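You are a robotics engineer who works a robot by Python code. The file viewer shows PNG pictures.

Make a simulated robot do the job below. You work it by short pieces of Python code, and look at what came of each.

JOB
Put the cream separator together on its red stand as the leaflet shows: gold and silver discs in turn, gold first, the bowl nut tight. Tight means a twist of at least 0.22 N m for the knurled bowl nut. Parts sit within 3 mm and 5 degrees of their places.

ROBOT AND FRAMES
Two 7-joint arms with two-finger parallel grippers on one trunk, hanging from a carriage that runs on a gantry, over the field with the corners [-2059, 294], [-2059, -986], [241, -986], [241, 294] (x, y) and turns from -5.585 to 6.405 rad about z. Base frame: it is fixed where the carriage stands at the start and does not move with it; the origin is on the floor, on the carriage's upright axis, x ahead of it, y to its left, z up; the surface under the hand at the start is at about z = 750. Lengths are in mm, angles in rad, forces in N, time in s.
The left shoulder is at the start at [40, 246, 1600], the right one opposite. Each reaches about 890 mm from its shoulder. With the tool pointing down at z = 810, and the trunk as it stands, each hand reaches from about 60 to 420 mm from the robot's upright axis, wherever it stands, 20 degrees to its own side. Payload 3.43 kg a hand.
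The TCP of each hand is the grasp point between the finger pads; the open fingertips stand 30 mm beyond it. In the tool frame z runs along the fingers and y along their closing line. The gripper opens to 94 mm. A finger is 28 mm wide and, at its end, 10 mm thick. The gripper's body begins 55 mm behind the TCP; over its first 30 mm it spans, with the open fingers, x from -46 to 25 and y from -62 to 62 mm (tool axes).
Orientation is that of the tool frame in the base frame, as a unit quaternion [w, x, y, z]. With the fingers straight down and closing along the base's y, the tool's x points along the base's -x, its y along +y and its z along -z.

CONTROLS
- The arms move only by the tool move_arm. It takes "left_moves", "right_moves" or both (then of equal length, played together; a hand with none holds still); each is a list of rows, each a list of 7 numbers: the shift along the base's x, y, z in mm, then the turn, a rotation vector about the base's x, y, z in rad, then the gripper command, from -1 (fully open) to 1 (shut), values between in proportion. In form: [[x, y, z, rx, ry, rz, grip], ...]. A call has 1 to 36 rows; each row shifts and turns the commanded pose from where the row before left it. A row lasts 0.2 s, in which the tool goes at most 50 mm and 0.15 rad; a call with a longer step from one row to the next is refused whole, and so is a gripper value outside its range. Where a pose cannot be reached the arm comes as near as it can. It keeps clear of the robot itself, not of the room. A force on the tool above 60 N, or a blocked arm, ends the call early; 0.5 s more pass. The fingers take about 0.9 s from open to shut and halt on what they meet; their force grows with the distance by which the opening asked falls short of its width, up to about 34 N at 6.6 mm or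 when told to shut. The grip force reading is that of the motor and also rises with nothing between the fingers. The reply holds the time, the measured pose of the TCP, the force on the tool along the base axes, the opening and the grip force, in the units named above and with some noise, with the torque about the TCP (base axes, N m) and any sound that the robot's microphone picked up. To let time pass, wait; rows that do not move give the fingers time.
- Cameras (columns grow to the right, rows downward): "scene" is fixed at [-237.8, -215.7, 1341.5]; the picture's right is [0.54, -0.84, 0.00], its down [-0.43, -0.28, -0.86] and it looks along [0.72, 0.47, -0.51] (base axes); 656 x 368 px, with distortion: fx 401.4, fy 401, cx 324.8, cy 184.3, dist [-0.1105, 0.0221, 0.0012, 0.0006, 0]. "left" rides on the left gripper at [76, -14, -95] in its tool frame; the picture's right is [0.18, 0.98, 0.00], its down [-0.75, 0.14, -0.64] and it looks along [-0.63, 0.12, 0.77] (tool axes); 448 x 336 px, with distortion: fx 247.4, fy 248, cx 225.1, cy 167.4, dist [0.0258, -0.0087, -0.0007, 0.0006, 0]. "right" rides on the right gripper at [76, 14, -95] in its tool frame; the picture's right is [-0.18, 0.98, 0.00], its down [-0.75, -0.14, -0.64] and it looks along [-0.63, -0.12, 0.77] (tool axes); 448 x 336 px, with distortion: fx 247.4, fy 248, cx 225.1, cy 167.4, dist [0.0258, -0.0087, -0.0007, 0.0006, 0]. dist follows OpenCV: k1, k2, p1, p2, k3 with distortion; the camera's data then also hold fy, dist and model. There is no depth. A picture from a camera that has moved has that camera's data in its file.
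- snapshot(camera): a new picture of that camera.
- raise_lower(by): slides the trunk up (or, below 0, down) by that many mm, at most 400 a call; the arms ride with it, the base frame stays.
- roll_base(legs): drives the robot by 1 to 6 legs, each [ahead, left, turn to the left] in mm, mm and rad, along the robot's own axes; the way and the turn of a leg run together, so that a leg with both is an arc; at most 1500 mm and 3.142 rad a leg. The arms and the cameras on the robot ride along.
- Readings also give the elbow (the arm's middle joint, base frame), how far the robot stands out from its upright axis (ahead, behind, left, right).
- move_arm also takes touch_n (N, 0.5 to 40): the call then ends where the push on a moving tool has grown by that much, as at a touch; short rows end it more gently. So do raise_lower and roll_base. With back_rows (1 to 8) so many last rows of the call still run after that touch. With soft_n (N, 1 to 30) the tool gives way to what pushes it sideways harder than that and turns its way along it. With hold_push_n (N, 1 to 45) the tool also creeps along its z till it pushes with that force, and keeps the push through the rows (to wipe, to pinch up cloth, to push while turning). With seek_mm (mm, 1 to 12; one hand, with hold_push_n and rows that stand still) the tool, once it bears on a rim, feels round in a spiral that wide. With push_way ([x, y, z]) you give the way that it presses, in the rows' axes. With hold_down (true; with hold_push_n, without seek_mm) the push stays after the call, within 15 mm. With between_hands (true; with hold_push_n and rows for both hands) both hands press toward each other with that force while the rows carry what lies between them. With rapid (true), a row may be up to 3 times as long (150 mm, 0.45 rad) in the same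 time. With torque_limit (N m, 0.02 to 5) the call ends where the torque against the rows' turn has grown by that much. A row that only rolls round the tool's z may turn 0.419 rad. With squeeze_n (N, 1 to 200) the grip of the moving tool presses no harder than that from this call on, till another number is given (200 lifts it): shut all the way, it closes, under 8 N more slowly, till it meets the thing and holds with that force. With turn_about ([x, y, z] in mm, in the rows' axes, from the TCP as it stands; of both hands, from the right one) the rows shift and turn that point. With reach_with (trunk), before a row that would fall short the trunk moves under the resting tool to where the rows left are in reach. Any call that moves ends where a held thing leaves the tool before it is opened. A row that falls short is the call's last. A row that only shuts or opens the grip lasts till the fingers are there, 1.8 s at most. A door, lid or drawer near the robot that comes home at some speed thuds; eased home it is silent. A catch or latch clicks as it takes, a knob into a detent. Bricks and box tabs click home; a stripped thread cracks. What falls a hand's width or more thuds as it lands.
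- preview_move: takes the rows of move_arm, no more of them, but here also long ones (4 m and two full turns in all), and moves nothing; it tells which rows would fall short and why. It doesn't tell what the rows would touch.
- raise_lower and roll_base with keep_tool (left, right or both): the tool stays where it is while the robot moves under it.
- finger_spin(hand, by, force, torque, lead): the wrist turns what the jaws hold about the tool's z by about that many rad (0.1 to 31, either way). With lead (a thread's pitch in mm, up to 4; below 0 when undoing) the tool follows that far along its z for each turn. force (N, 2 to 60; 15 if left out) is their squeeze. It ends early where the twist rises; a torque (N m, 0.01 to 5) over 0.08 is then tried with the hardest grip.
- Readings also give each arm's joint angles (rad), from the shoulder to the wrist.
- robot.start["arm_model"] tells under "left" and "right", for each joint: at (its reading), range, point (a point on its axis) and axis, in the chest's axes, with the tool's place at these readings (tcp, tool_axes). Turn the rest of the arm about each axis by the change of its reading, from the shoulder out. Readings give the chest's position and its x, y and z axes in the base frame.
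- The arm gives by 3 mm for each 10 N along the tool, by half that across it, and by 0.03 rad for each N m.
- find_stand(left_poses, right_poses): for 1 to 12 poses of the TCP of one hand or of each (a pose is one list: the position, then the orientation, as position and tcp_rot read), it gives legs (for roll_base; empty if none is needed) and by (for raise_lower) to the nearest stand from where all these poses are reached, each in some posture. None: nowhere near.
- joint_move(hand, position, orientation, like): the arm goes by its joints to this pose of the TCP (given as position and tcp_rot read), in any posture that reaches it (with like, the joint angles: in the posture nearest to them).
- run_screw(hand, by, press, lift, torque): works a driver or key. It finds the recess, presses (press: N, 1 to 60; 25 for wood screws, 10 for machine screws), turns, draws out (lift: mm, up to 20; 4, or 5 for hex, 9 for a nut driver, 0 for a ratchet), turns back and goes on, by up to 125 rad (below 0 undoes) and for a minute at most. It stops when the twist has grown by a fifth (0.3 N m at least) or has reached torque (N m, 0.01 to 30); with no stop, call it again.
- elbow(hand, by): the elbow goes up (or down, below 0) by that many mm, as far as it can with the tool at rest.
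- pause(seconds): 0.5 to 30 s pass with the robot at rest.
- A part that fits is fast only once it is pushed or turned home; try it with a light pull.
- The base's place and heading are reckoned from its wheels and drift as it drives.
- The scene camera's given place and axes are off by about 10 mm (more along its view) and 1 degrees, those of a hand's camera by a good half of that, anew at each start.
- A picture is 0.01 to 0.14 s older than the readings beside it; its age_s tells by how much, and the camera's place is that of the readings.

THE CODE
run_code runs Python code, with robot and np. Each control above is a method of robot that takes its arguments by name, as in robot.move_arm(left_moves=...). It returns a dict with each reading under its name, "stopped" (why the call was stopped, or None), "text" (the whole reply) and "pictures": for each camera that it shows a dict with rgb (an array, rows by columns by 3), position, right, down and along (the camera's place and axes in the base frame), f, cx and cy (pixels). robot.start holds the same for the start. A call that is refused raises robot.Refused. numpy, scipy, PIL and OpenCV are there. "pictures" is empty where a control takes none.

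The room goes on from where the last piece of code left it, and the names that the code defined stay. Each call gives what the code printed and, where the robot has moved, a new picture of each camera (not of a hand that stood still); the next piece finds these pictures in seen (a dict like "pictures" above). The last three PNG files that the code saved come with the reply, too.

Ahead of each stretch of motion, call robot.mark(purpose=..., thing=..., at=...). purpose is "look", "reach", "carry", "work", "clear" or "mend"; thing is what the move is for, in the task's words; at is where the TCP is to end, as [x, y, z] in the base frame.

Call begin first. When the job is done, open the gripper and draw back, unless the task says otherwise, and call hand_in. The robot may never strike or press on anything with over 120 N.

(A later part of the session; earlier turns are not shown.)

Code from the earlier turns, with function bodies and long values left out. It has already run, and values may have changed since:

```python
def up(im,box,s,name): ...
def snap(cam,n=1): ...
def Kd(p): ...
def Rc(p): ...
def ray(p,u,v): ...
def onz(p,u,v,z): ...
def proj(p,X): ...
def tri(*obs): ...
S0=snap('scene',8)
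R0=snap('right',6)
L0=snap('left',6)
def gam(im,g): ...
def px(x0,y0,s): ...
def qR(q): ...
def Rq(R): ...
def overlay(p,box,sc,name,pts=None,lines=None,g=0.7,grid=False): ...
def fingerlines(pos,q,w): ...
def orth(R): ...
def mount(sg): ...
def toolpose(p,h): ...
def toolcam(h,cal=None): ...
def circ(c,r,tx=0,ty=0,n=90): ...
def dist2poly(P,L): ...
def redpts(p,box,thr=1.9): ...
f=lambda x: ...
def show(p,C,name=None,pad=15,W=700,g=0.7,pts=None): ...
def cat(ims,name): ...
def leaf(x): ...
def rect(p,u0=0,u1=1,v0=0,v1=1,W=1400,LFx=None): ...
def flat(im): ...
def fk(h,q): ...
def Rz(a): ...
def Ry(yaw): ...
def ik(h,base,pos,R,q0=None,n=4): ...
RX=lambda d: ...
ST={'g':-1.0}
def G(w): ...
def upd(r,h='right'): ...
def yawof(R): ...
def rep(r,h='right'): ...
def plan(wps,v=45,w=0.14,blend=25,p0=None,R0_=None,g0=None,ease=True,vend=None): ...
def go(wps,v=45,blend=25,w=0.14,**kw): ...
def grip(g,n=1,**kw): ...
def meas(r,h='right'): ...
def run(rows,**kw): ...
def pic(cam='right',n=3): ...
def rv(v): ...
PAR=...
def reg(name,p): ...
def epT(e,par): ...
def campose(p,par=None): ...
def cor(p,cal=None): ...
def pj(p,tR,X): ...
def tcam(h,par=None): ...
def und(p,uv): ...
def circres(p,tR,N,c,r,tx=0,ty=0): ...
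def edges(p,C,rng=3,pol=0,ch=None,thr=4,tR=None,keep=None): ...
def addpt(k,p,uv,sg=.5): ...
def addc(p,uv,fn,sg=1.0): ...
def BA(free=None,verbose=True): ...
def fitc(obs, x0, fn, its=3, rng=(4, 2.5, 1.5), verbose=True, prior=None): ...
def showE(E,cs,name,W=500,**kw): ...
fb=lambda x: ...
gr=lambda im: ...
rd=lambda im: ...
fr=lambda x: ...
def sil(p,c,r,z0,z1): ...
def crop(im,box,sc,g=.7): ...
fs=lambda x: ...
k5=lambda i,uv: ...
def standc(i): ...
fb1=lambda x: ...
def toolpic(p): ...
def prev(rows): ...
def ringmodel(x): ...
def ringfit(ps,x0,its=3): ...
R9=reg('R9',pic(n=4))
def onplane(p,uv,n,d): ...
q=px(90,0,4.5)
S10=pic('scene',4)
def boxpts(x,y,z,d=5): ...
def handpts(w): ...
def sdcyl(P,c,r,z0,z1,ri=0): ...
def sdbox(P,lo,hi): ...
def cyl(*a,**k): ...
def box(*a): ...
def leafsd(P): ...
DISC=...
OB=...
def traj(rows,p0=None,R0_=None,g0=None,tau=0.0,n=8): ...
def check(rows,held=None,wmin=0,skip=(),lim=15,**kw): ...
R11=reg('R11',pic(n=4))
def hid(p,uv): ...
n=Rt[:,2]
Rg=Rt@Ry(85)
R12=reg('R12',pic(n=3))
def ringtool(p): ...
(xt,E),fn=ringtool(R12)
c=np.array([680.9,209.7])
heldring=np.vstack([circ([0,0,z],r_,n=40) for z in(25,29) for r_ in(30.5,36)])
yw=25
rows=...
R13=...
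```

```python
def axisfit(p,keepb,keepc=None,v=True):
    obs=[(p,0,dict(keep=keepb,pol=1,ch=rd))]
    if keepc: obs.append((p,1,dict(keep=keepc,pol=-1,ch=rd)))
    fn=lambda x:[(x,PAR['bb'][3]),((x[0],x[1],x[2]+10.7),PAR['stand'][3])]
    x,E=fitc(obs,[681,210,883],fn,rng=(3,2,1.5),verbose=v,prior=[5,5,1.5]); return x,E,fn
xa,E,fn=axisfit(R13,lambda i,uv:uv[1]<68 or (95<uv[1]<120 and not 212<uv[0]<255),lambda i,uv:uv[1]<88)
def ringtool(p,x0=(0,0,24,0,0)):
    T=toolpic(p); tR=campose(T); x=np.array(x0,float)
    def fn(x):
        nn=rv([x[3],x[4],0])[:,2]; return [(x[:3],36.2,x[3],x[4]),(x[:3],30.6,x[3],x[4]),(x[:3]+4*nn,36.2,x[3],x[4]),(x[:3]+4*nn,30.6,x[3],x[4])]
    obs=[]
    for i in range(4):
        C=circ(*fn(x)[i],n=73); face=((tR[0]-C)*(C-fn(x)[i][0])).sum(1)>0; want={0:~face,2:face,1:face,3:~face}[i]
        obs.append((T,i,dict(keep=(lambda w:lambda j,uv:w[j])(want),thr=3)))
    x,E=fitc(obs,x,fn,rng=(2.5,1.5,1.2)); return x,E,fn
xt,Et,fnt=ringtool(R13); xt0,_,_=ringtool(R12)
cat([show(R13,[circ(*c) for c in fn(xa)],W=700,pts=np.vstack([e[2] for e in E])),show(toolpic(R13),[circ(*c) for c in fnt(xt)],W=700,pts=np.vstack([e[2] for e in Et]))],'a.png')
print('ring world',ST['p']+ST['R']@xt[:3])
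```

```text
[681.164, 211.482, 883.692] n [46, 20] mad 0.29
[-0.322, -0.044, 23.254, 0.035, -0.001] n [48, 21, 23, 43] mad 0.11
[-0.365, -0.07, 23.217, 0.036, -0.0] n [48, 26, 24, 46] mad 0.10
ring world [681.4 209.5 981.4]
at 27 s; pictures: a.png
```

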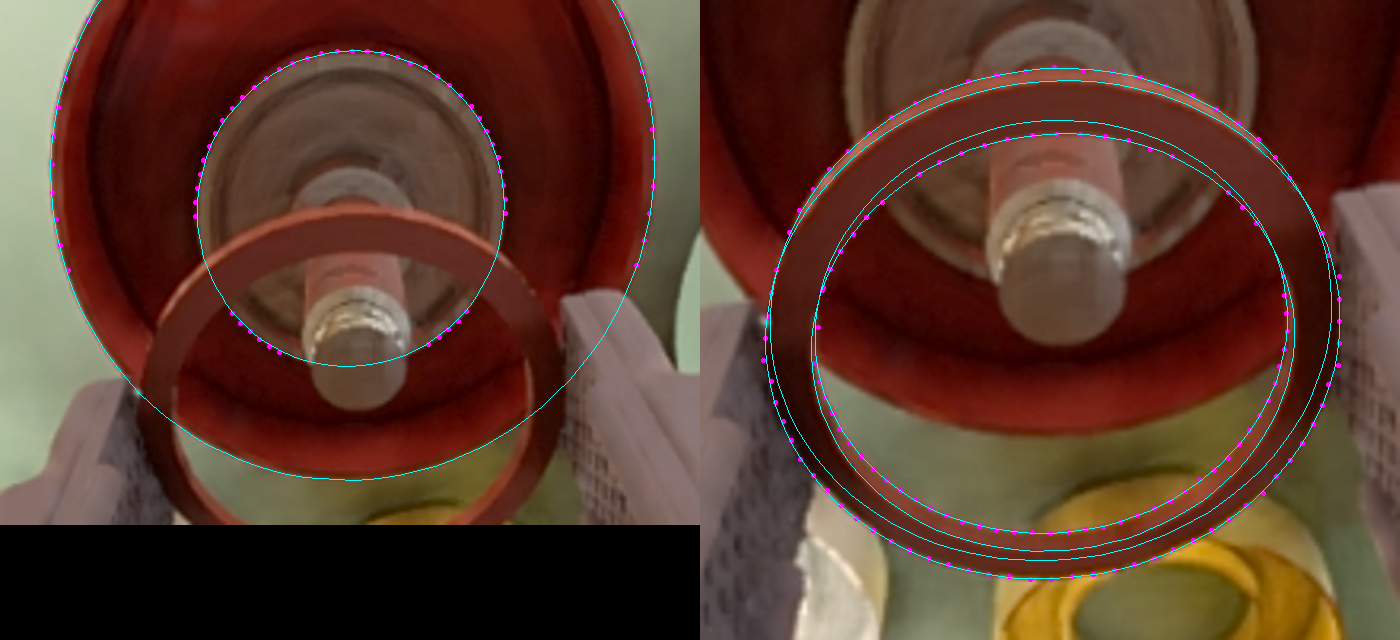

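```python
tg=np.array([xa[0],xa[1],921])-np.r_[(Ry(yw)@xt[:3])[:2],0]
rows=plan([(tg,Ry(yw))],v=35); prev(rows); r=run(rows)
R14=reg('R14',pic(n=4)); up(gam(R14['rgb'],.6),(120,20,350,220),5.5,'b.png')
xa,E,fn=axisfit(R14,lambda i,uv:uv[1]<105,lambda i,uv:uv[1]<100)
print('ring world',ST['p']+ST['R']@xt[:3]); showE(E,fn(xa),'a.png',W=900)
```

```text
every row is in reach
t 28.7 stop None tcp [680.6 211.3 921. ] read [681.0, 210.2, 921.3] yaw 25.0 zax [0.002, -0.0, -1.0] F [-0.7, -0.2, -0.1] T [-0.01, 0.01, -0.03] w 72.2 gf 9.6 q [-0.17, -0.08, 0.42, 1.74, 0.27, -1.55, 0.06] chest 1486.2
  >> ["right joints allow a turn about the tool's z of: [4.014, -4.538]", 'stops so far: 1, the hardest at 72 N']
  err [-0.8 -0.2 -0.1] [-0.0002, -0.0048, -0.002]
[681.495, 210.162, 884.434] n [28, 15] mad 0.19
ring world [681.  211.4 897.7]
at 29 s; pictures: scene, right, b.png, a.png
```

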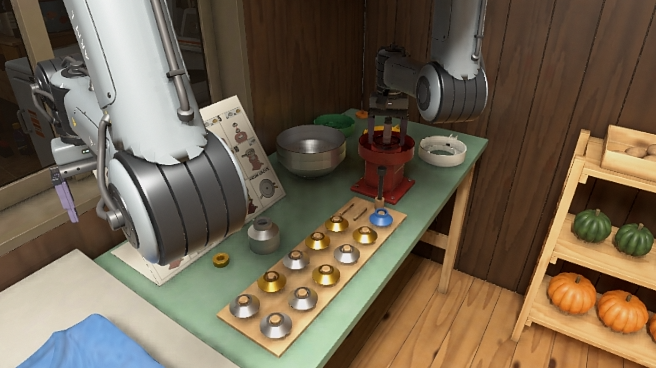

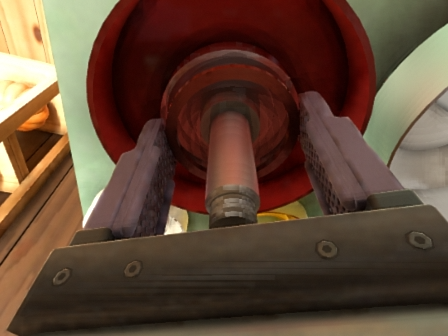

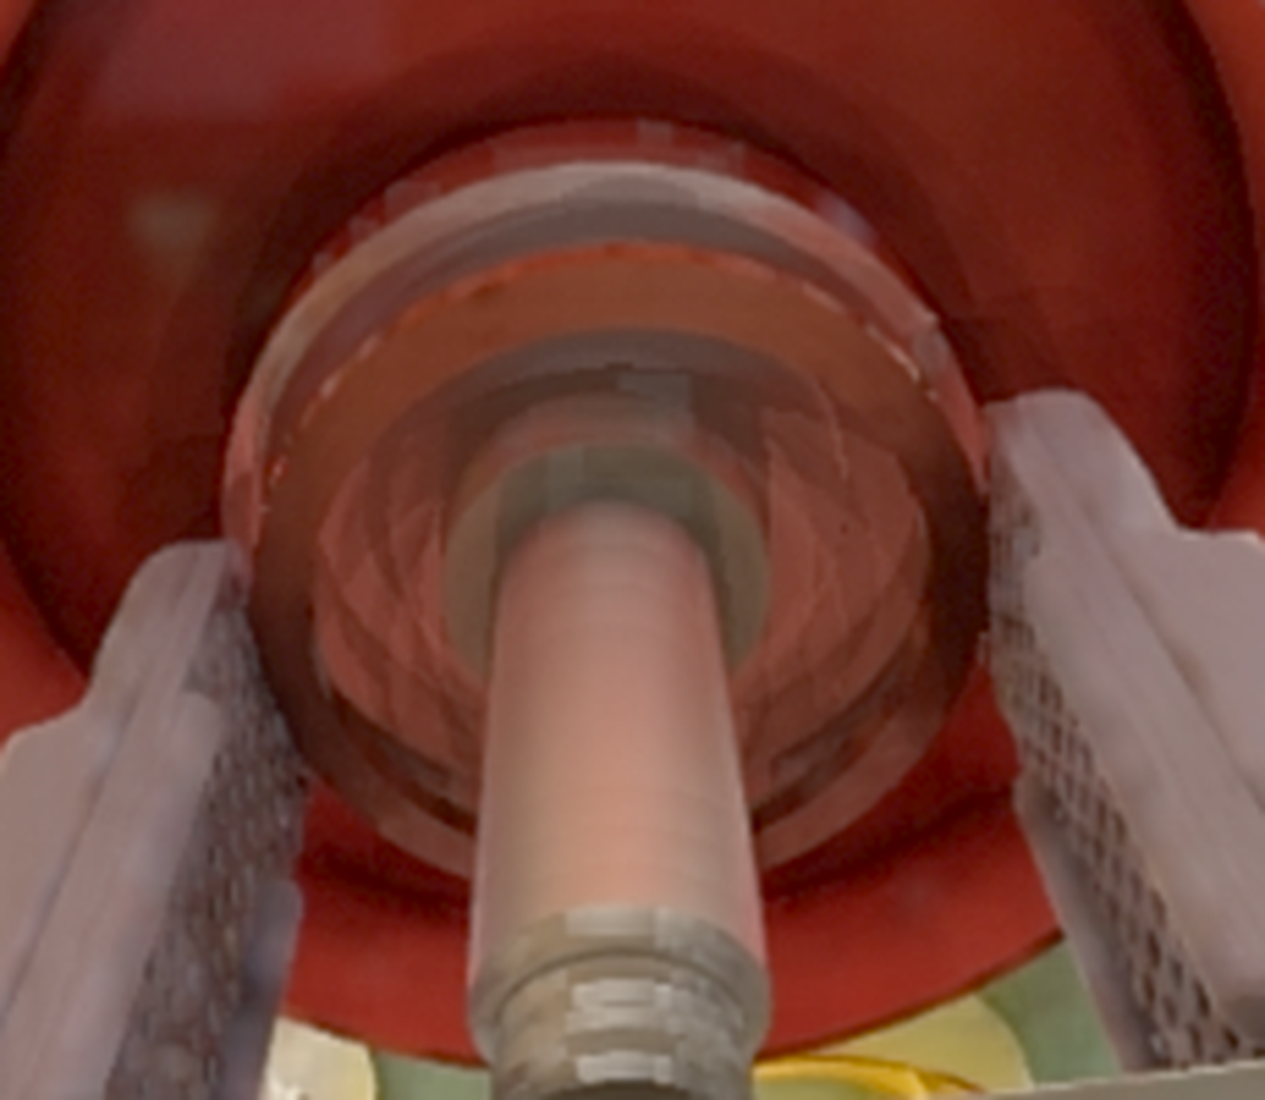

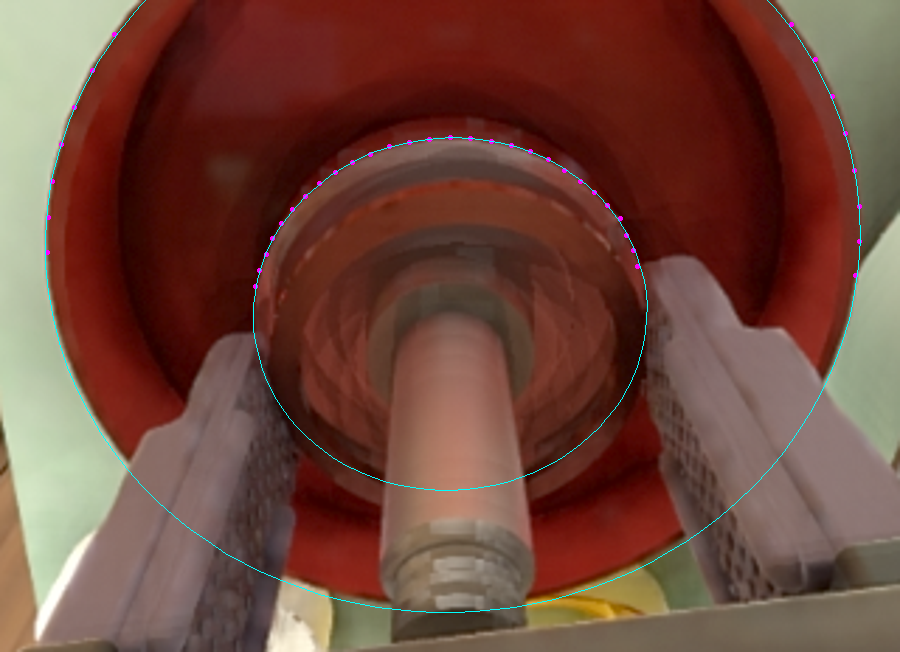

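```python
d=np.array([0.45,-1.2,0])
r=run([[d[0],d[1],-3,0,0,0,1],[0,0,-2,0,0,0,1],[0,0,-1.2,0,0,0,1]],touch_n=3)
R15=reg('R15',pic(n=3)); xa,E,fn=axisfit(R15,lambda i,uv:uv[1]<105,lambda i,uv:uv[1]<100); rw=ST['p']+ST['R']@xt[:3]; print('ring world',rw)
if np.linalg.norm(rw[:2]-xa[:2])<0.9:
    robot.mark(purpose='clear',thing='rubber ring',at=list(map(float,ST['p'])))
    r=run([[0,0,0,0,0,0,G(82)]])
R16=reg('R16',pic(n=4)); up(gam(R16['rgb'],.6),(120,20,350,220),5.5,'b.png')
```

```text
t 29.9 stop stopped in row 3 (right hand): the force on the tool changed by as much as was asked; the commanded pose now lies on the row's line, as far along as the tool got tcp [680.6 209.9 916.3] read [680.0, 209.2, 916.0] yaw 24.9 zax [0.005, 0.001, -1.0] F [0.5, 0.1, 0.0] T [0.0, 0.04, -0.01] w 72.2 gf 10.7 q [-0.17, -0.08, 0.42, 1.73, 0.27, -1.54, 0.06] chest 1486.1
  >> ["right joints allow a turn about the tool's z of: [4.014, -4.538]", 'stops so far: 1, the hardest at 72 N', "stopped in row 3 (right hand): the force on the tool changed by as much as was asked; the commanded pose now lies on the row's line, as far along as the tool got"]
  err [-0.5 -0.2  1.5] [0.0014, -0.0031, -0.0016]
[681.141, 209.709, 883.81] n [27, 14] mad 0.17
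ring world [681. 210. 893.]
t 31.2 stop None tcp [680.5 209.9 916.2] read [679.8, 209.3, 916.0] yaw 24.9 zax [0.005, 0.001, -1.0] F [0.0, 0.6, -0.5] T [-0.02, 0.01, 0.02] w 82.1 gf 0.0 q [-0.17, -0.08, 0.42, 1.73, 0.27, -1.54, 0.06] chest 1486.2
  >> ["right joints allow a turn about the tool's z of: [4.014, -4.538]", 'stops so far: 1, the hardest at 72 N']
  err [-0.2  0.2 -0. ] [0.0, -0.0001, 0.0001]
at 31 s; pictures: scene, right, b.png
```

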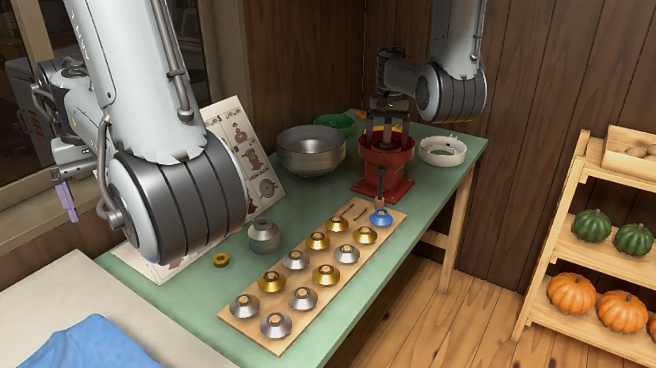

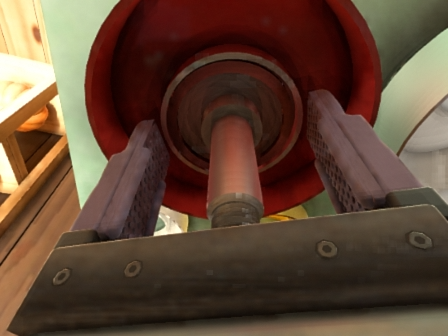

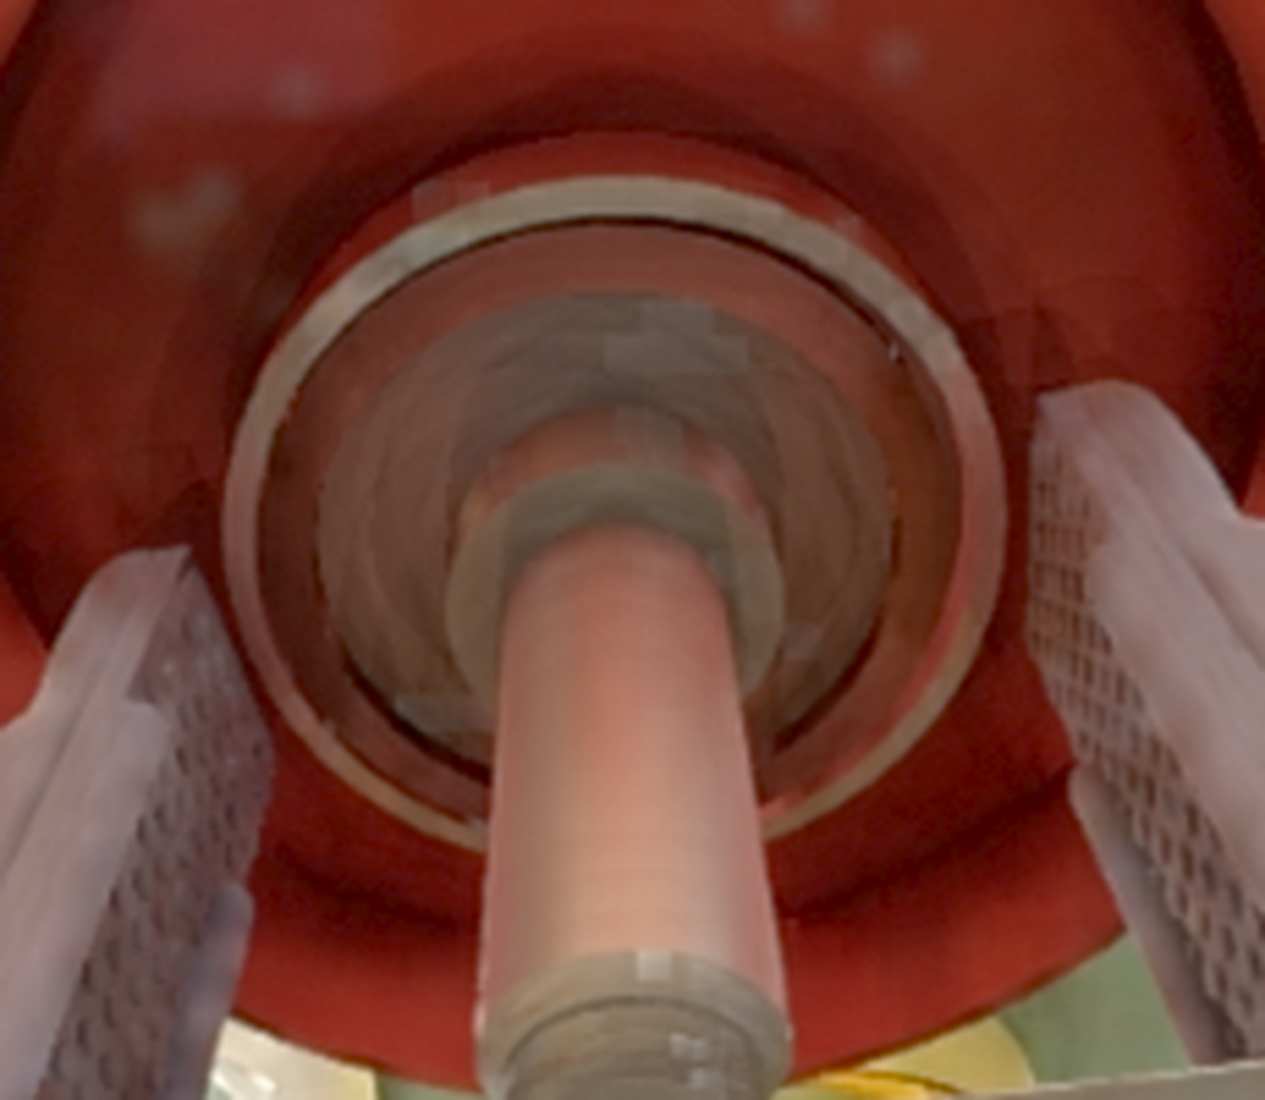

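```python
x,E=fitc([(R16,0,dict(keep=lambda i,uv:uv[1]<140,pol=1,ch=rd,thr=1))],[681.1,209.7,883,0,0],lambda x:[(x[:3],30.6,x[3],x[4])],rng=(2.5,1.5,1.2),prior=[.7,.7,3,.1,.1])
showE(E,[(x[:3],30.6,x[3],x[4]),(x[:3],36.2,x[3],x[4])],'a.png',W=600)
robot.mark(purpose='reach',thing='gold disc',at=[434.4,211.2,797])
rows=plan([((676,208,952),Ry(25)),((600,200,965),Ry(30)),((470,210,905),Ry(42)),((434.4,211.2,835),Ry(45),G(80))],blend=25)
if prev(rows) and check(rows,lim=14,skip=('bbase',))>3.5:
    r=run(rows)
    D1=reg('D1',pic(n=4)); up(gam(D1['rgb'],.7),(90,0,380,220),4.5,'b.png')
```

```text
[681.298, 209.106, 883.586, 0.071, 0.05] n [42] mad 0.21
every row is in reach
    ('body', 'spindle') (6.5, 1, [680.0, 210.0, 917.0])
    ('finger', 'plug') (13.6, 7, [504.0, 208.0, 917.0])
t 33.6 stop None tcp [434.5 211.5 834.8] read [434.1, 211.3, 834.1] yaw 45.1 zax [-0.0, -0.001, -1.0] F [0.1, -0.2, -0.2] T [0.0, 0.01, 0.06] w 82.1 gf 0.0 q [-0.46, 0.02, -0.28, 1.7, 0.3, -1.24, 0.38] chest 1486.2
  >> ["right joints allow a turn about the tool's z of: [0.698, -6.283]", 'stops so far: 1, the hardest at 72 N']
  err [ 0.2  1.1 -0.7] [-0.0022, 0.0001, 0.0023]
at 34 s; pictures: scene, right, a.png, b.png
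```

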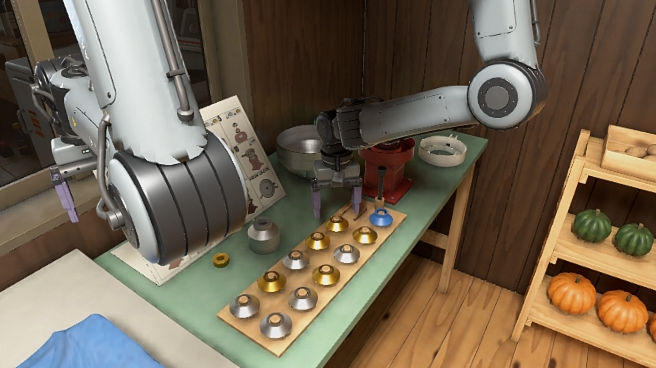

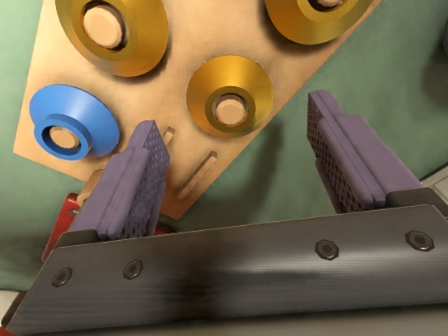

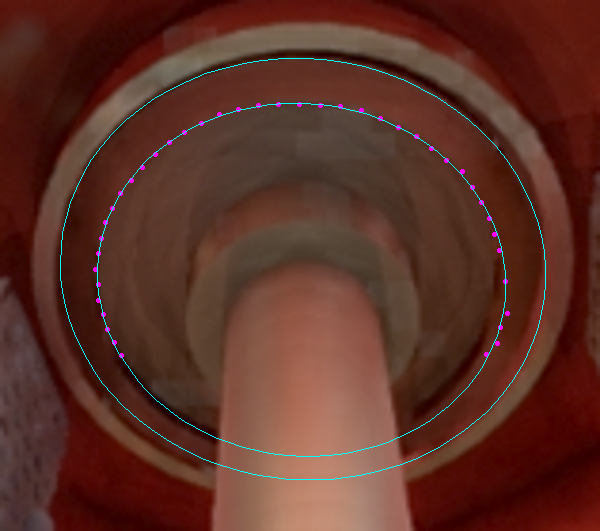

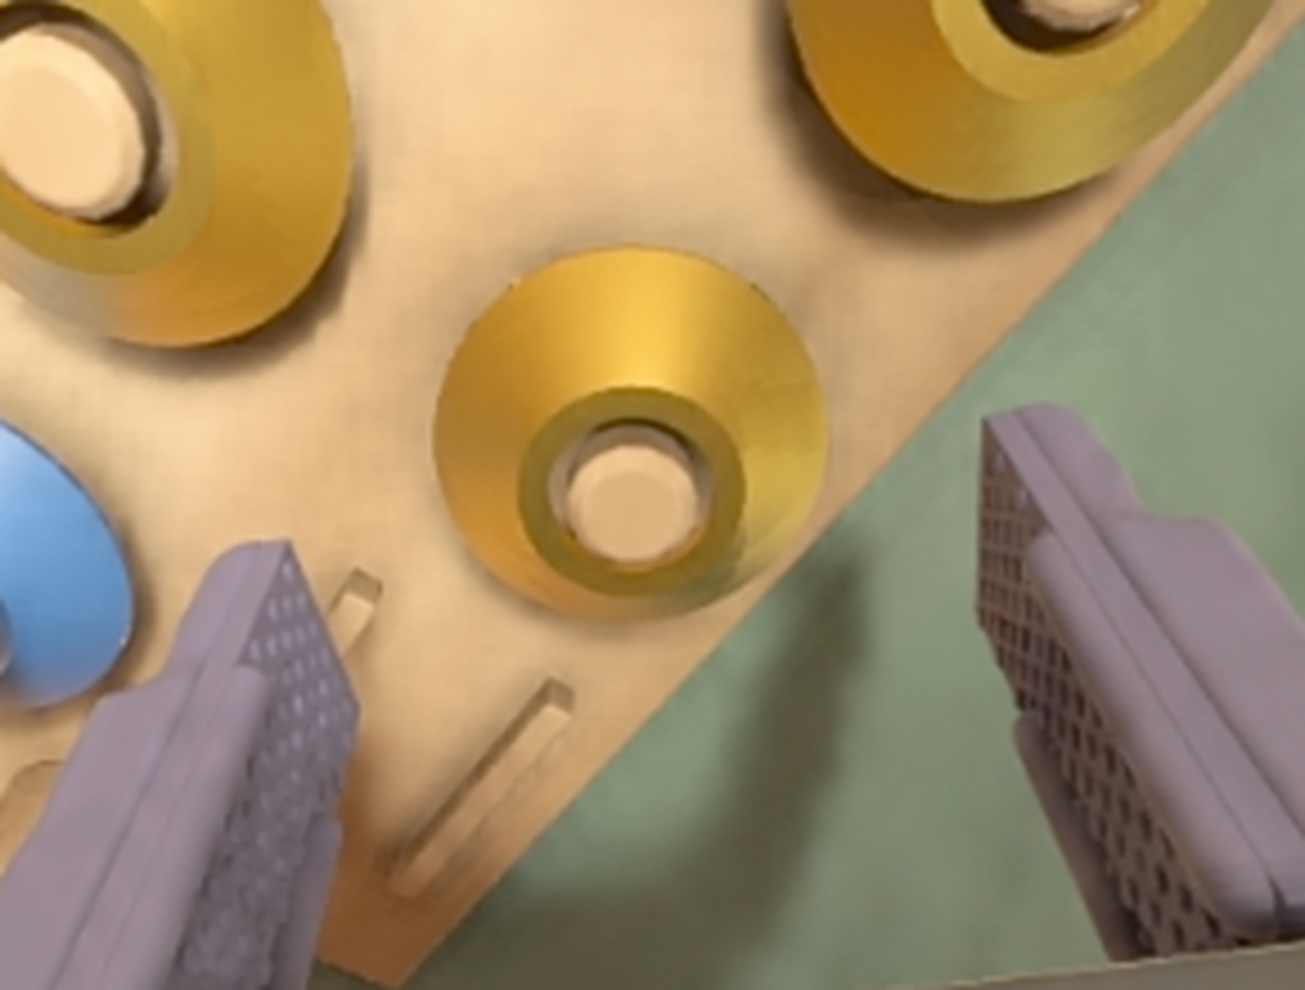

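```python
print(proj(cor(D1),[PAR['goldA'],PAR['goldB'],PAR['g3'],PAR['blue']]),q(633,503),q(65,132))
yb=lambda im:100*np.log((im[...,0]+im[...,1]+20)/(2*im[...,2]+20))
fd=lambda x:[((x[0],x[1],x[2]),x[3]),((x[0],x[1],x[4]),x[5]),((x[0],x[1],x[4]),x[6])]
xd,E=fitc([(D1,0,dict(pol=-1,ch=yb)),(D1,1,dict(thr=2)),(D1,2,dict(keep=lambda i,uv:uv[1]<108)),(R11,0,dict(pol=-1,ch=yb)),(R12,0,dict(pol=-1,ch=yb)),(R0,0,dict(pol=-1,ch=yb)),(L0,0,dict(pol=-1,ch=yb))],[434.4,211.2,768,30,784,16,11.7],fd,rng=(4,2.5,1.5))
showE(E,fd(xd),'a.png',W=380,pad=5)
show(S0,[circ(*c) for c in fd(xd)]+[circ((xd[0],xd[1],756),xd[3])],'b.png',W=700,pad=6)
```

```text
[[231.1 111.6]
 [104.4  26.9]
 [333.8 -18.3]
 [ 62.9 138.7]] (230.27777777777777, 111.38888888888889) (104.05555555555556, 28.944444444444443)
[434.888, 210.712, 769.886, 28.991, 783.952, 16.03, 11.796] n [72, 72, 33, 20, 13, 72, 72] mad 0.26
at 34 s; pictures: a.png, b.png
```

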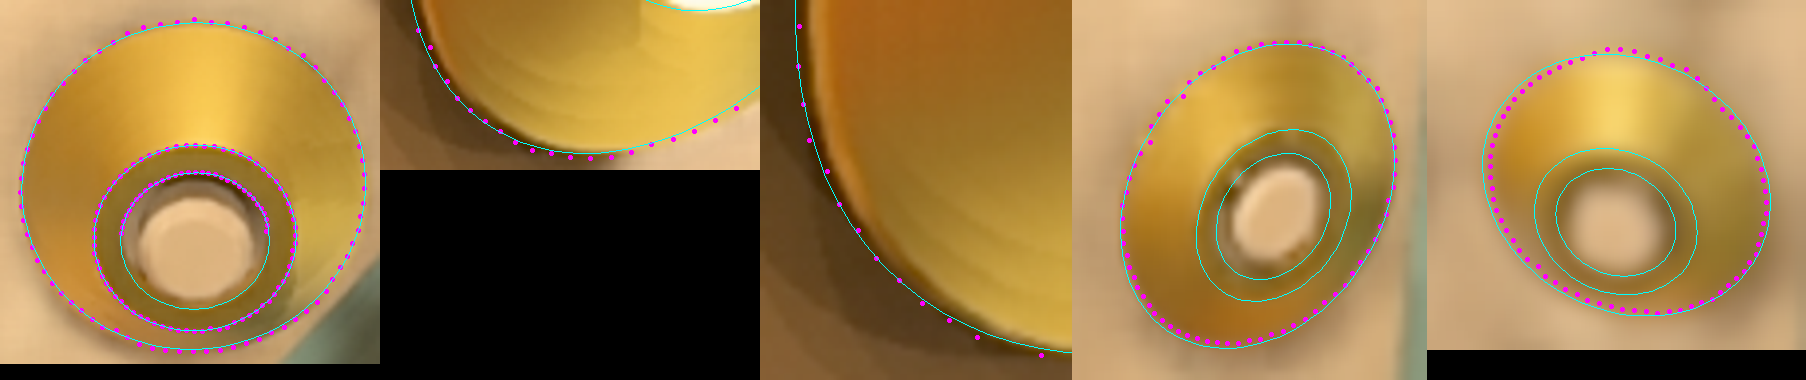

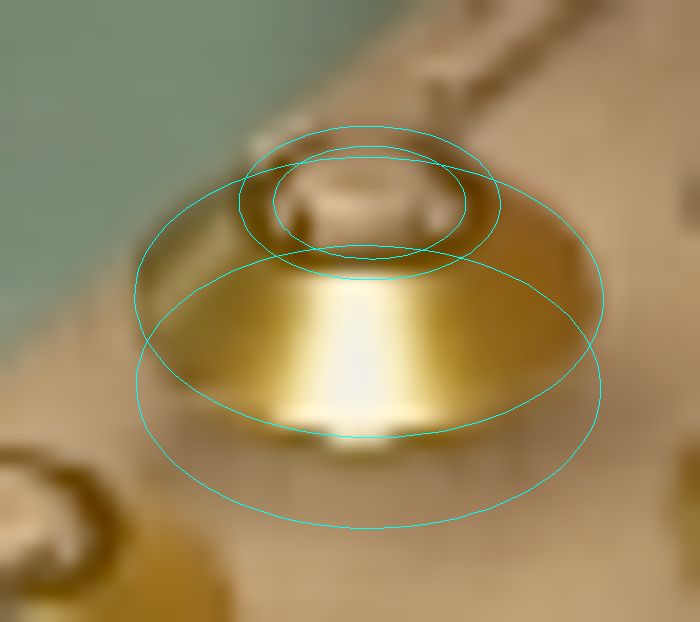

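```python
for k,c in DISC.items():
    OB[k]=cyl(c,29.5,756,772); OB[k+'peg']=cyl(c,17,756,790)
def discfit(p,c0,gold=True,v=True):
    fn=lambda x:[((x[0],x[1],x[2]),29.0),((x[0],x[1],x[2]+14.06),16.03),((x[0],x[1],x[2]+14.06),11.8)]
    cy_=proj(cor(p),[[c0[0],c0[1],784]])[0][1]
    x,E=fitc([(p,0,dict(thr=3)),(p,1,dict(thr=2)),(p,2,dict(keep=lambda i,uv:uv[1]<cy_))],[c0[0],c0[1],769.9],fn,rng=(4,2.5,1.5),verbose=v,prior=[5,5,1.5]); return x,E,fn
x,E,fn=discfit(D1,(434.9,210.7))
rows=plan([((x[0],x[1],x[2]+25),Ry(45),G(72))],v=22); check(rows,lim=8)
r=run(rows+[[0,0,0,0,0,0,1.0]],squeeze_n=12)
D2=reg('D2',pic(n=3))
def disctool(p,v=True,x0=(0,0,25,0,0)):
    T=toolpic(p)
    def fn(x):
        nn=rv([x[3],x[4],0])[:,2]; return [(x[:3],29.0,x[3],x[4]),(x[:3]-14.06*nn,16.03,x[3],x[4]),(x[:3]-14.06*nn,11.8,x[3],x[4])]
    x,E=fitc([(T,0,dict(thr=3,keep=lambda i,uv:uv[1]<122)),(T,1,dict(thr=2)),(T,2,dict(thr=3,keep=lambda i,uv:uv[1]<152))],x0,fn,rng=(4,2.5,1.5),verbose=v,prior=[4,1,4,.05,.1]); return x,E,fn
xt,E,fn=disctool(D2); showE(E,fn(xt),'a.png',W=800,pad=25)
```

```text
[434.715, 210.522, 770.654] n [72, 72, 36] mad 0.21
    ('finger', 'gA') (5.8, 3, [435.0, 211.0, 796.0])
    ('finger', 'rail2') (5.9, 6, [435.0, 211.0, 796.0])
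t 36.3 stop None tcp [434.9 210.4 796.1] read [435.5, 209.9, 797.5] yaw 45.1 zax [-0.002, -0.0, -1.0] F [0.2, -0.4, 0.0] T [-0.02, 0.02, -0.01] w 55.9 gf 9.8 q [-0.42, -0.02, -0.22, 1.55, 0.24, -1.13, 0.37] chest 1486.2
  >> ["right joints allow a turn about the tool's z of: [0.524, -6.109]", 'stops so far: 1, the hardest at 72 N']
  err [ 0.7 -0.4  1.3] [-0.0002, 0.0054, 0.0033]
[-0.846, -0.262, 27.243, 0.003, -0.003] n [31, 72, 43] mad 0.18
at 36 s; pictures: scene, right, a.png
```

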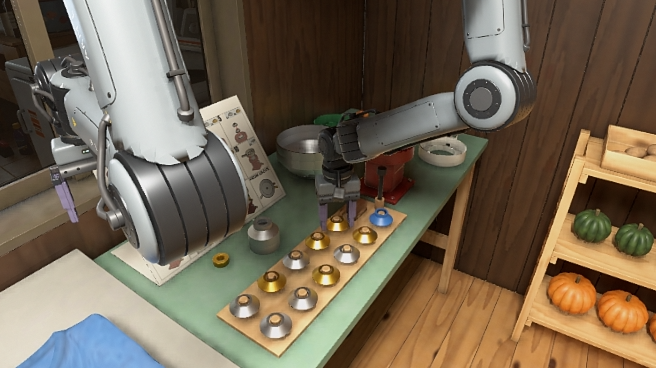

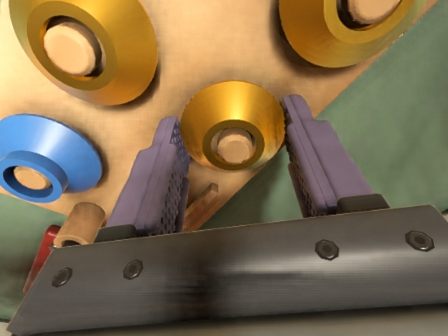

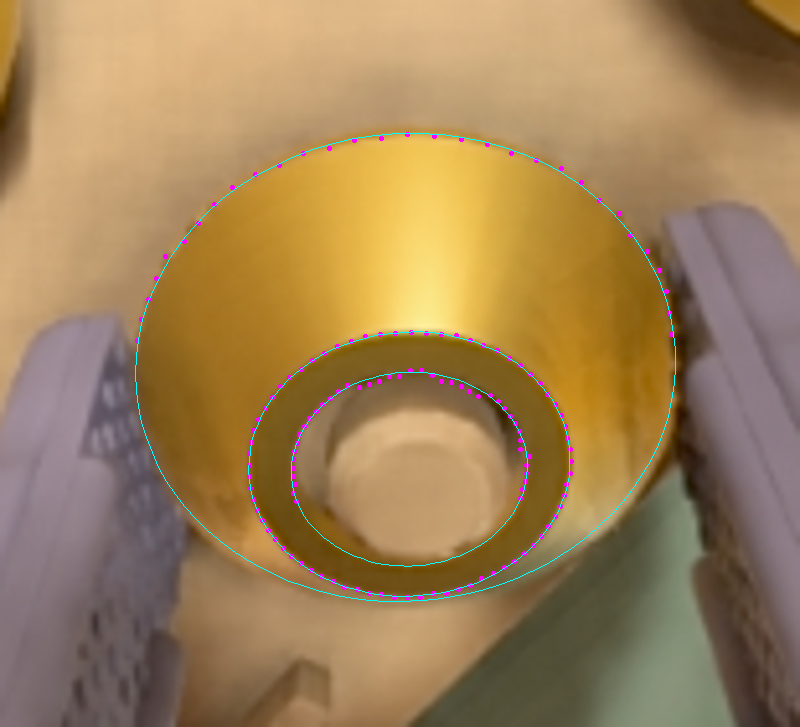

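```python
helddisc=np.vstack([circ([0,0,29],29,n=40),circ([0,0,21],22,n=30),circ([0,0,13],16,n=24)])
YS=10
def carryrows(tg,yaw=YS,zt=1020):
    p=ST['p']; d=np.array(tg[:2])-p[:2]; L=np.linalg.norm(d); e=d/L; y0=yawof(ST['R'])
    W=[((p[0],p[1],p[2]+42),Ry(y0)),((*(p[:2]+e*min(.25*L,max(L-210,15))),p[2]+135),Ry(y0+.3*(yaw-y0))),((*(np.array(tg[:2])-e*85),zt),Ry(y0+.85*(yaw-y0))),(tg,Ry(yaw))]
    return plan(W,blend=30)
robot.mark(purpose='carry',thing='gold disc',at=[681,210,916])
rows=carryrows((680.3,209.8,1002))
if prev(rows) and check(rows,held=helddisc,wmin=56,skip=('gA','gApeg','board','rail','rail2'),lim=14)>5:
    r=run(rows)
    D3=reg('D3',pic(n=4)); xt,E,fn=disctool(D3); xa,E2,fn2=axisfit(D3,lambda i,uv:uv[1]<85,lambda i,uv:uv[1]<88)
    print('disc world',ST['p']+ST['R']@xt[:3])
    cat([show(toolpic(D3),[circ(*c) for c in fn(xt)],W=600,pts=np.vstack([e[2] for e in E]),g=.6),show(D3,[circ(*c) for c in fn2(xa)],W=900,pts=np.vstack([e[2] for e in E2]),g=.6)],'a.png')
```

```text
every row is in reach
    ('held', 'spindle') (9.8, 11, [664.0, 210.0, 1004.0])
t 38.8 stop None tcp [ 680.2  209.7 1002.1] read [680.9, 209.5, 1001.6] yaw 10.0 zax [-0.001, 0.001, -1.0] F [-0.1, -0.6, 0.6] T [0.03, -0.02, -0.04] w 55.9 gf 9.7 q [-0.21, 0.05, 0.29, 1.96, 0.51, -1.8, 0.24] chest 1486.2
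  >> ["right joints allow a turn about the tool's z of: [3.142, -0.175]", 'stops so far: 1, the hardest at 72 N']
  err [-0.3 -0.2  0.4] [0.0027, 0.0021, 0.0021]
[-0.275, -0.229, 26.661, 0.008, 0.012] n [31, 66, 43] mad 0.13
[682.085, 209.242, 882.196] n [41, 20] mad 0.19
disc world [680.5 209.6 975.5]
at 39 s; pictures: scene, right, a.png
```

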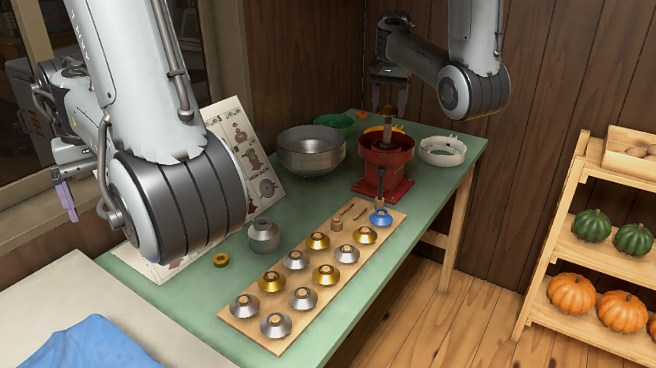

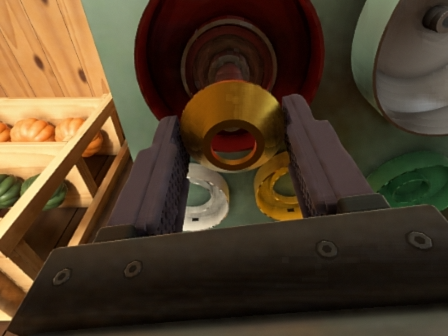

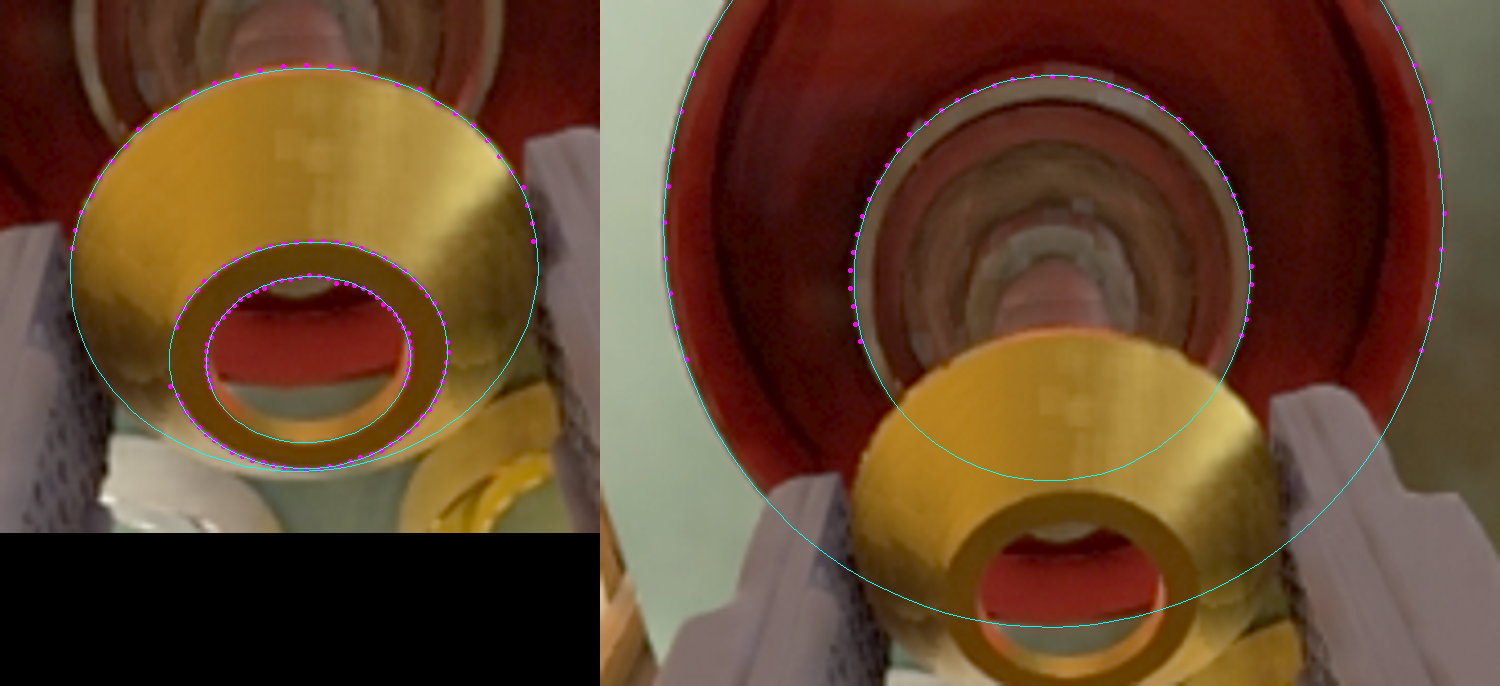

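```python
p=ST['p']; rows=plan([((p[0]+1.2,p[1]-.3,990),Ry(YS)),((p[0]+1.2,p[1]-.3,966),Ry(YS))],v=14,blend=0); r=run(rows)
D4=reg('D4',pic(n=4)); xt,E,fn=disctool(D4); xa,E2,fn2=axisfit(D4,lambda i,uv:uv[1]<95,lambda i,uv:uv[1]<88)
print('disc world',ST['p']+ST['R']@xt[:3])
c=xa[:2]
show(D4,[circ([*c,959],9.5),circ([*c,964],2),circ([*c,883],40.4),circ([*c,930],40)[:1]],'a.png',W=1100,g=.6,pad=45)
```

```text
t 39.9 stop None tcp [681.6 209.6 965.9] read [682.3, 209.0, 965.4] yaw 10.1 zax [0.0, 0.001, -1.0] F [0.6, 0.1, -0.9] T [-0.01, 0.03, -0.01] w 55.9 gf 9.2 q [-0.19, -0.0, 0.32, 1.86, 0.51, -1.69, 0.19] chest 1486.2
  >> ["right joints allow a turn about the tool's z of: [3.316, -4.363]", 'stops so far: 1, the hardest at 72 N']
  err [ 0.5  0.6 -0.2] [0.0022, -0.0011, 0.0025]
[-0.772, -0.206, 27.188, 0.002, 0.001] n [30, 70, 25] mad 0.11
[681.781, 209.649, 883.352] n [38, 17] mad 0.10
disc world [682.4 209.6 938.8]
at 40 s; pictures: scene, right, a.png
```

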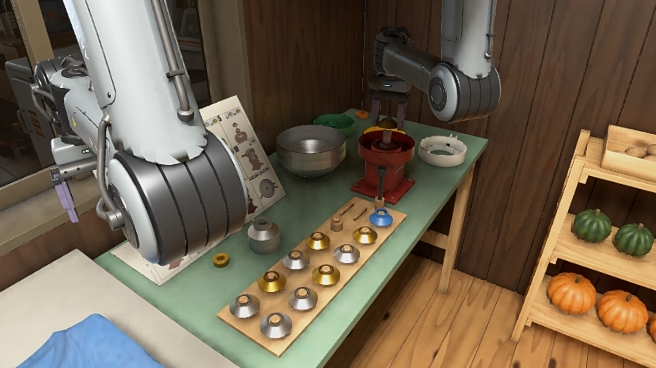

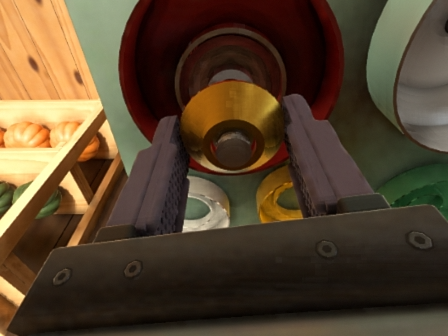

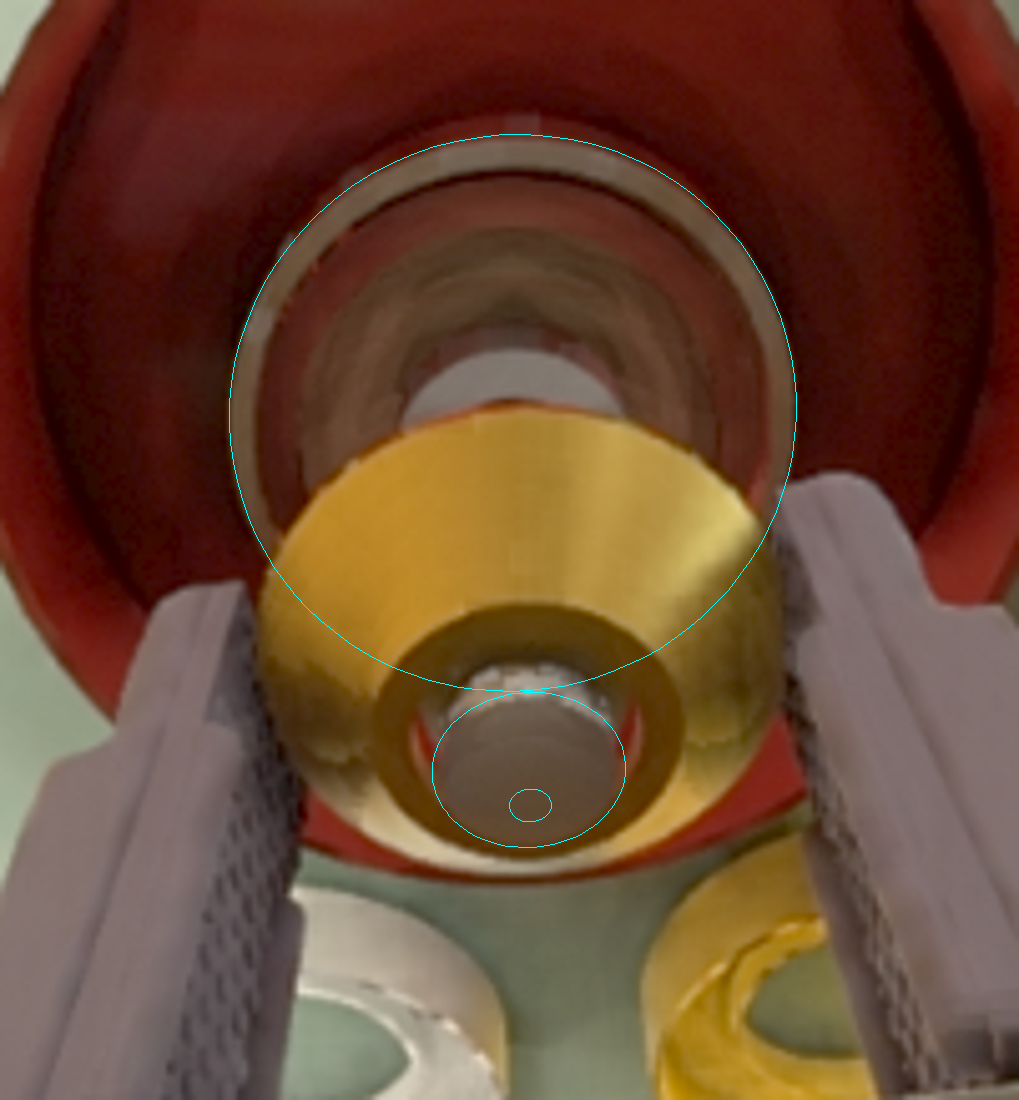

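```python
p=ST['p']; rows=plan([((p[0]-.5,p[1],958),Ry(YS)),((p[0]-.5,p[1],917),Ry(YS))],v=5,blend=0,ease=False); r=run(rows,touch_n=4)
D5=reg('D5',pic(n=3)); xt,E,fn=disctool(D5); print('disc world',ST['p']+ST['R']@xt[:3])
up(gam(D5['rgb'],.6),(120,20,350,230),5,'b.png')
```

```text
t 42.2 stop None tcp [681.  209.7 917.1] read [681.2, 210.0, 917.3] yaw 10.0 zax [-0.0, 0.001, -1.0] F [-0.4, -0.5, 0.2] T [0.02, 0.03, 0.02] w 55.9 gf 9.9 q [-0.15, -0.08, 0.39, 1.72, 0.48, -1.54, 0.14] chest 1486.2
  >> ["right joints allow a turn about the tool's z of: [3.84, -4.887]", 'stops so far: 1, the hardest at 72 N']
  err [-0.1  0.1  0.2] [0.0022, 0.0005, 0.0003]
[-0.788, -0.304, 27.011, 0.009, -0.001] n [31, 53, 41] mad 0.19
disc world [681.9 209.5 890.1]
at 42 s; pictures: scene, right, b.png
```

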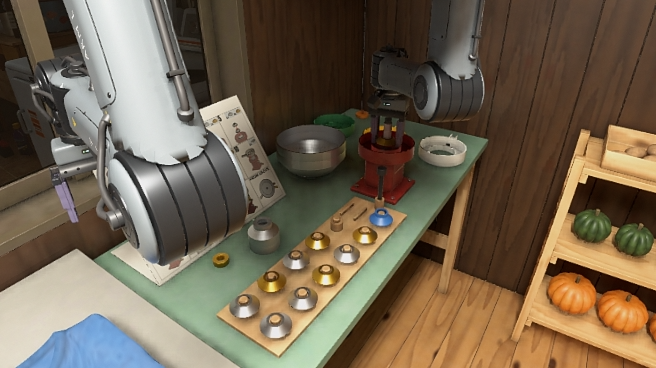

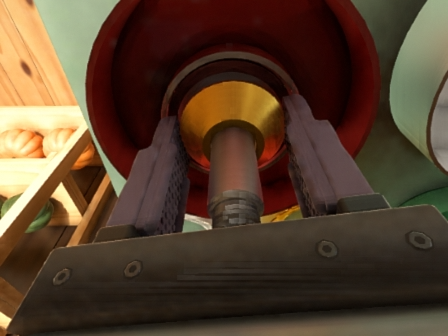

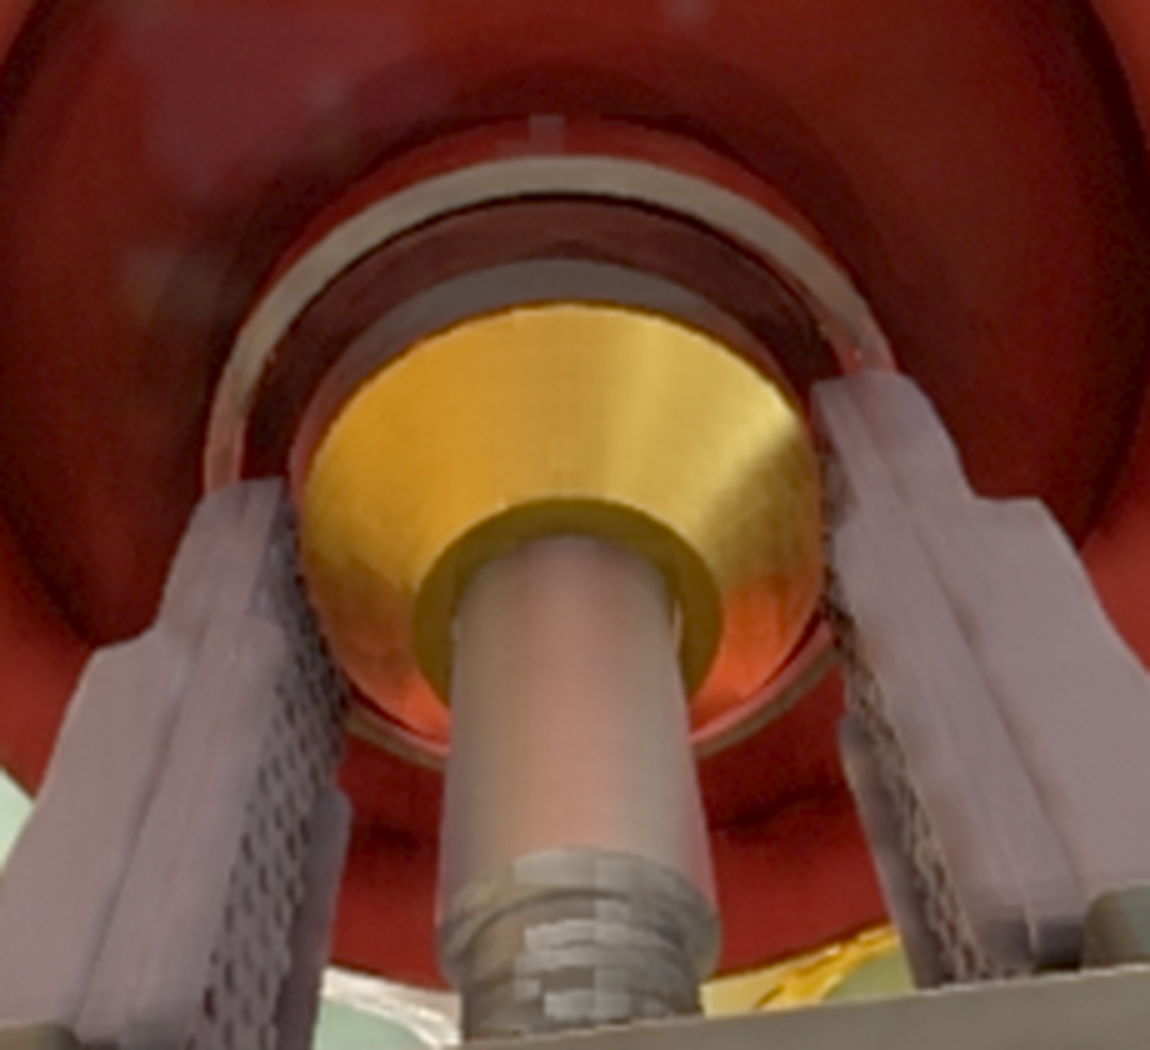

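```python
robot.mark(purpose='clear',thing='gold disc',at=list(map(float,ST['p'])))
r=run([[0,0,0,0,0,0,G(72)]])
D6=reg('D6',pic(n=4))
def stackfit(p,z0,v=True):
    fn=lambda x:[(x[:3],29.0,x[3],x[4]),(x[:3]+14.06*rv([x[3],x[4],0])[:,2],16.03,x[3],x[4])]
    cy_=proj(cor(p),[[681,210,z0]])[0][1]; cy2=proj(cor(p),[[681,210,z0+14]])[0][1]
    x,E=fitc([(p,1,dict(thr=2,keep=lambda i,uv:uv[1]<cy2+6))],[681.5,209.6,z0,0,0],fn,rng=(4,2.5,1.5),verbose=v,prior=[.7,.7,4,.02,.02]); return x,E,fn
x,E,fn=stackfit(D6,882); showE(E,fn(x),'a.png',W=900,pad=30,g=.6)
```

```text
t 43.0 stop None tcp [681.1 209.7 917.1] read [681.3, 210.0, 917.2] yaw 10.0 zax [-0.0, 0.001, -1.0] F [0.4, -0.8, -0.5] T [0.04, 0.0, 0.06] w 71.7 gf 0.0 q [-0.15, -0.08, 0.39, 1.72, 0.48, -1.54, 0.14] chest 1486.2
  >> ["right joints allow a turn about the tool's z of: [3.84, -4.887]", 'stops so far: 1, the hardest at 72 N']
  err [0.1 0.1 0.1] [0.0014, 0.0002, 0.0002]
[681.776, 209.617, 879.568, 0.0, 0.003] n [43] mad 0.09
at 43 s; pictures: scene, right, a.png
```

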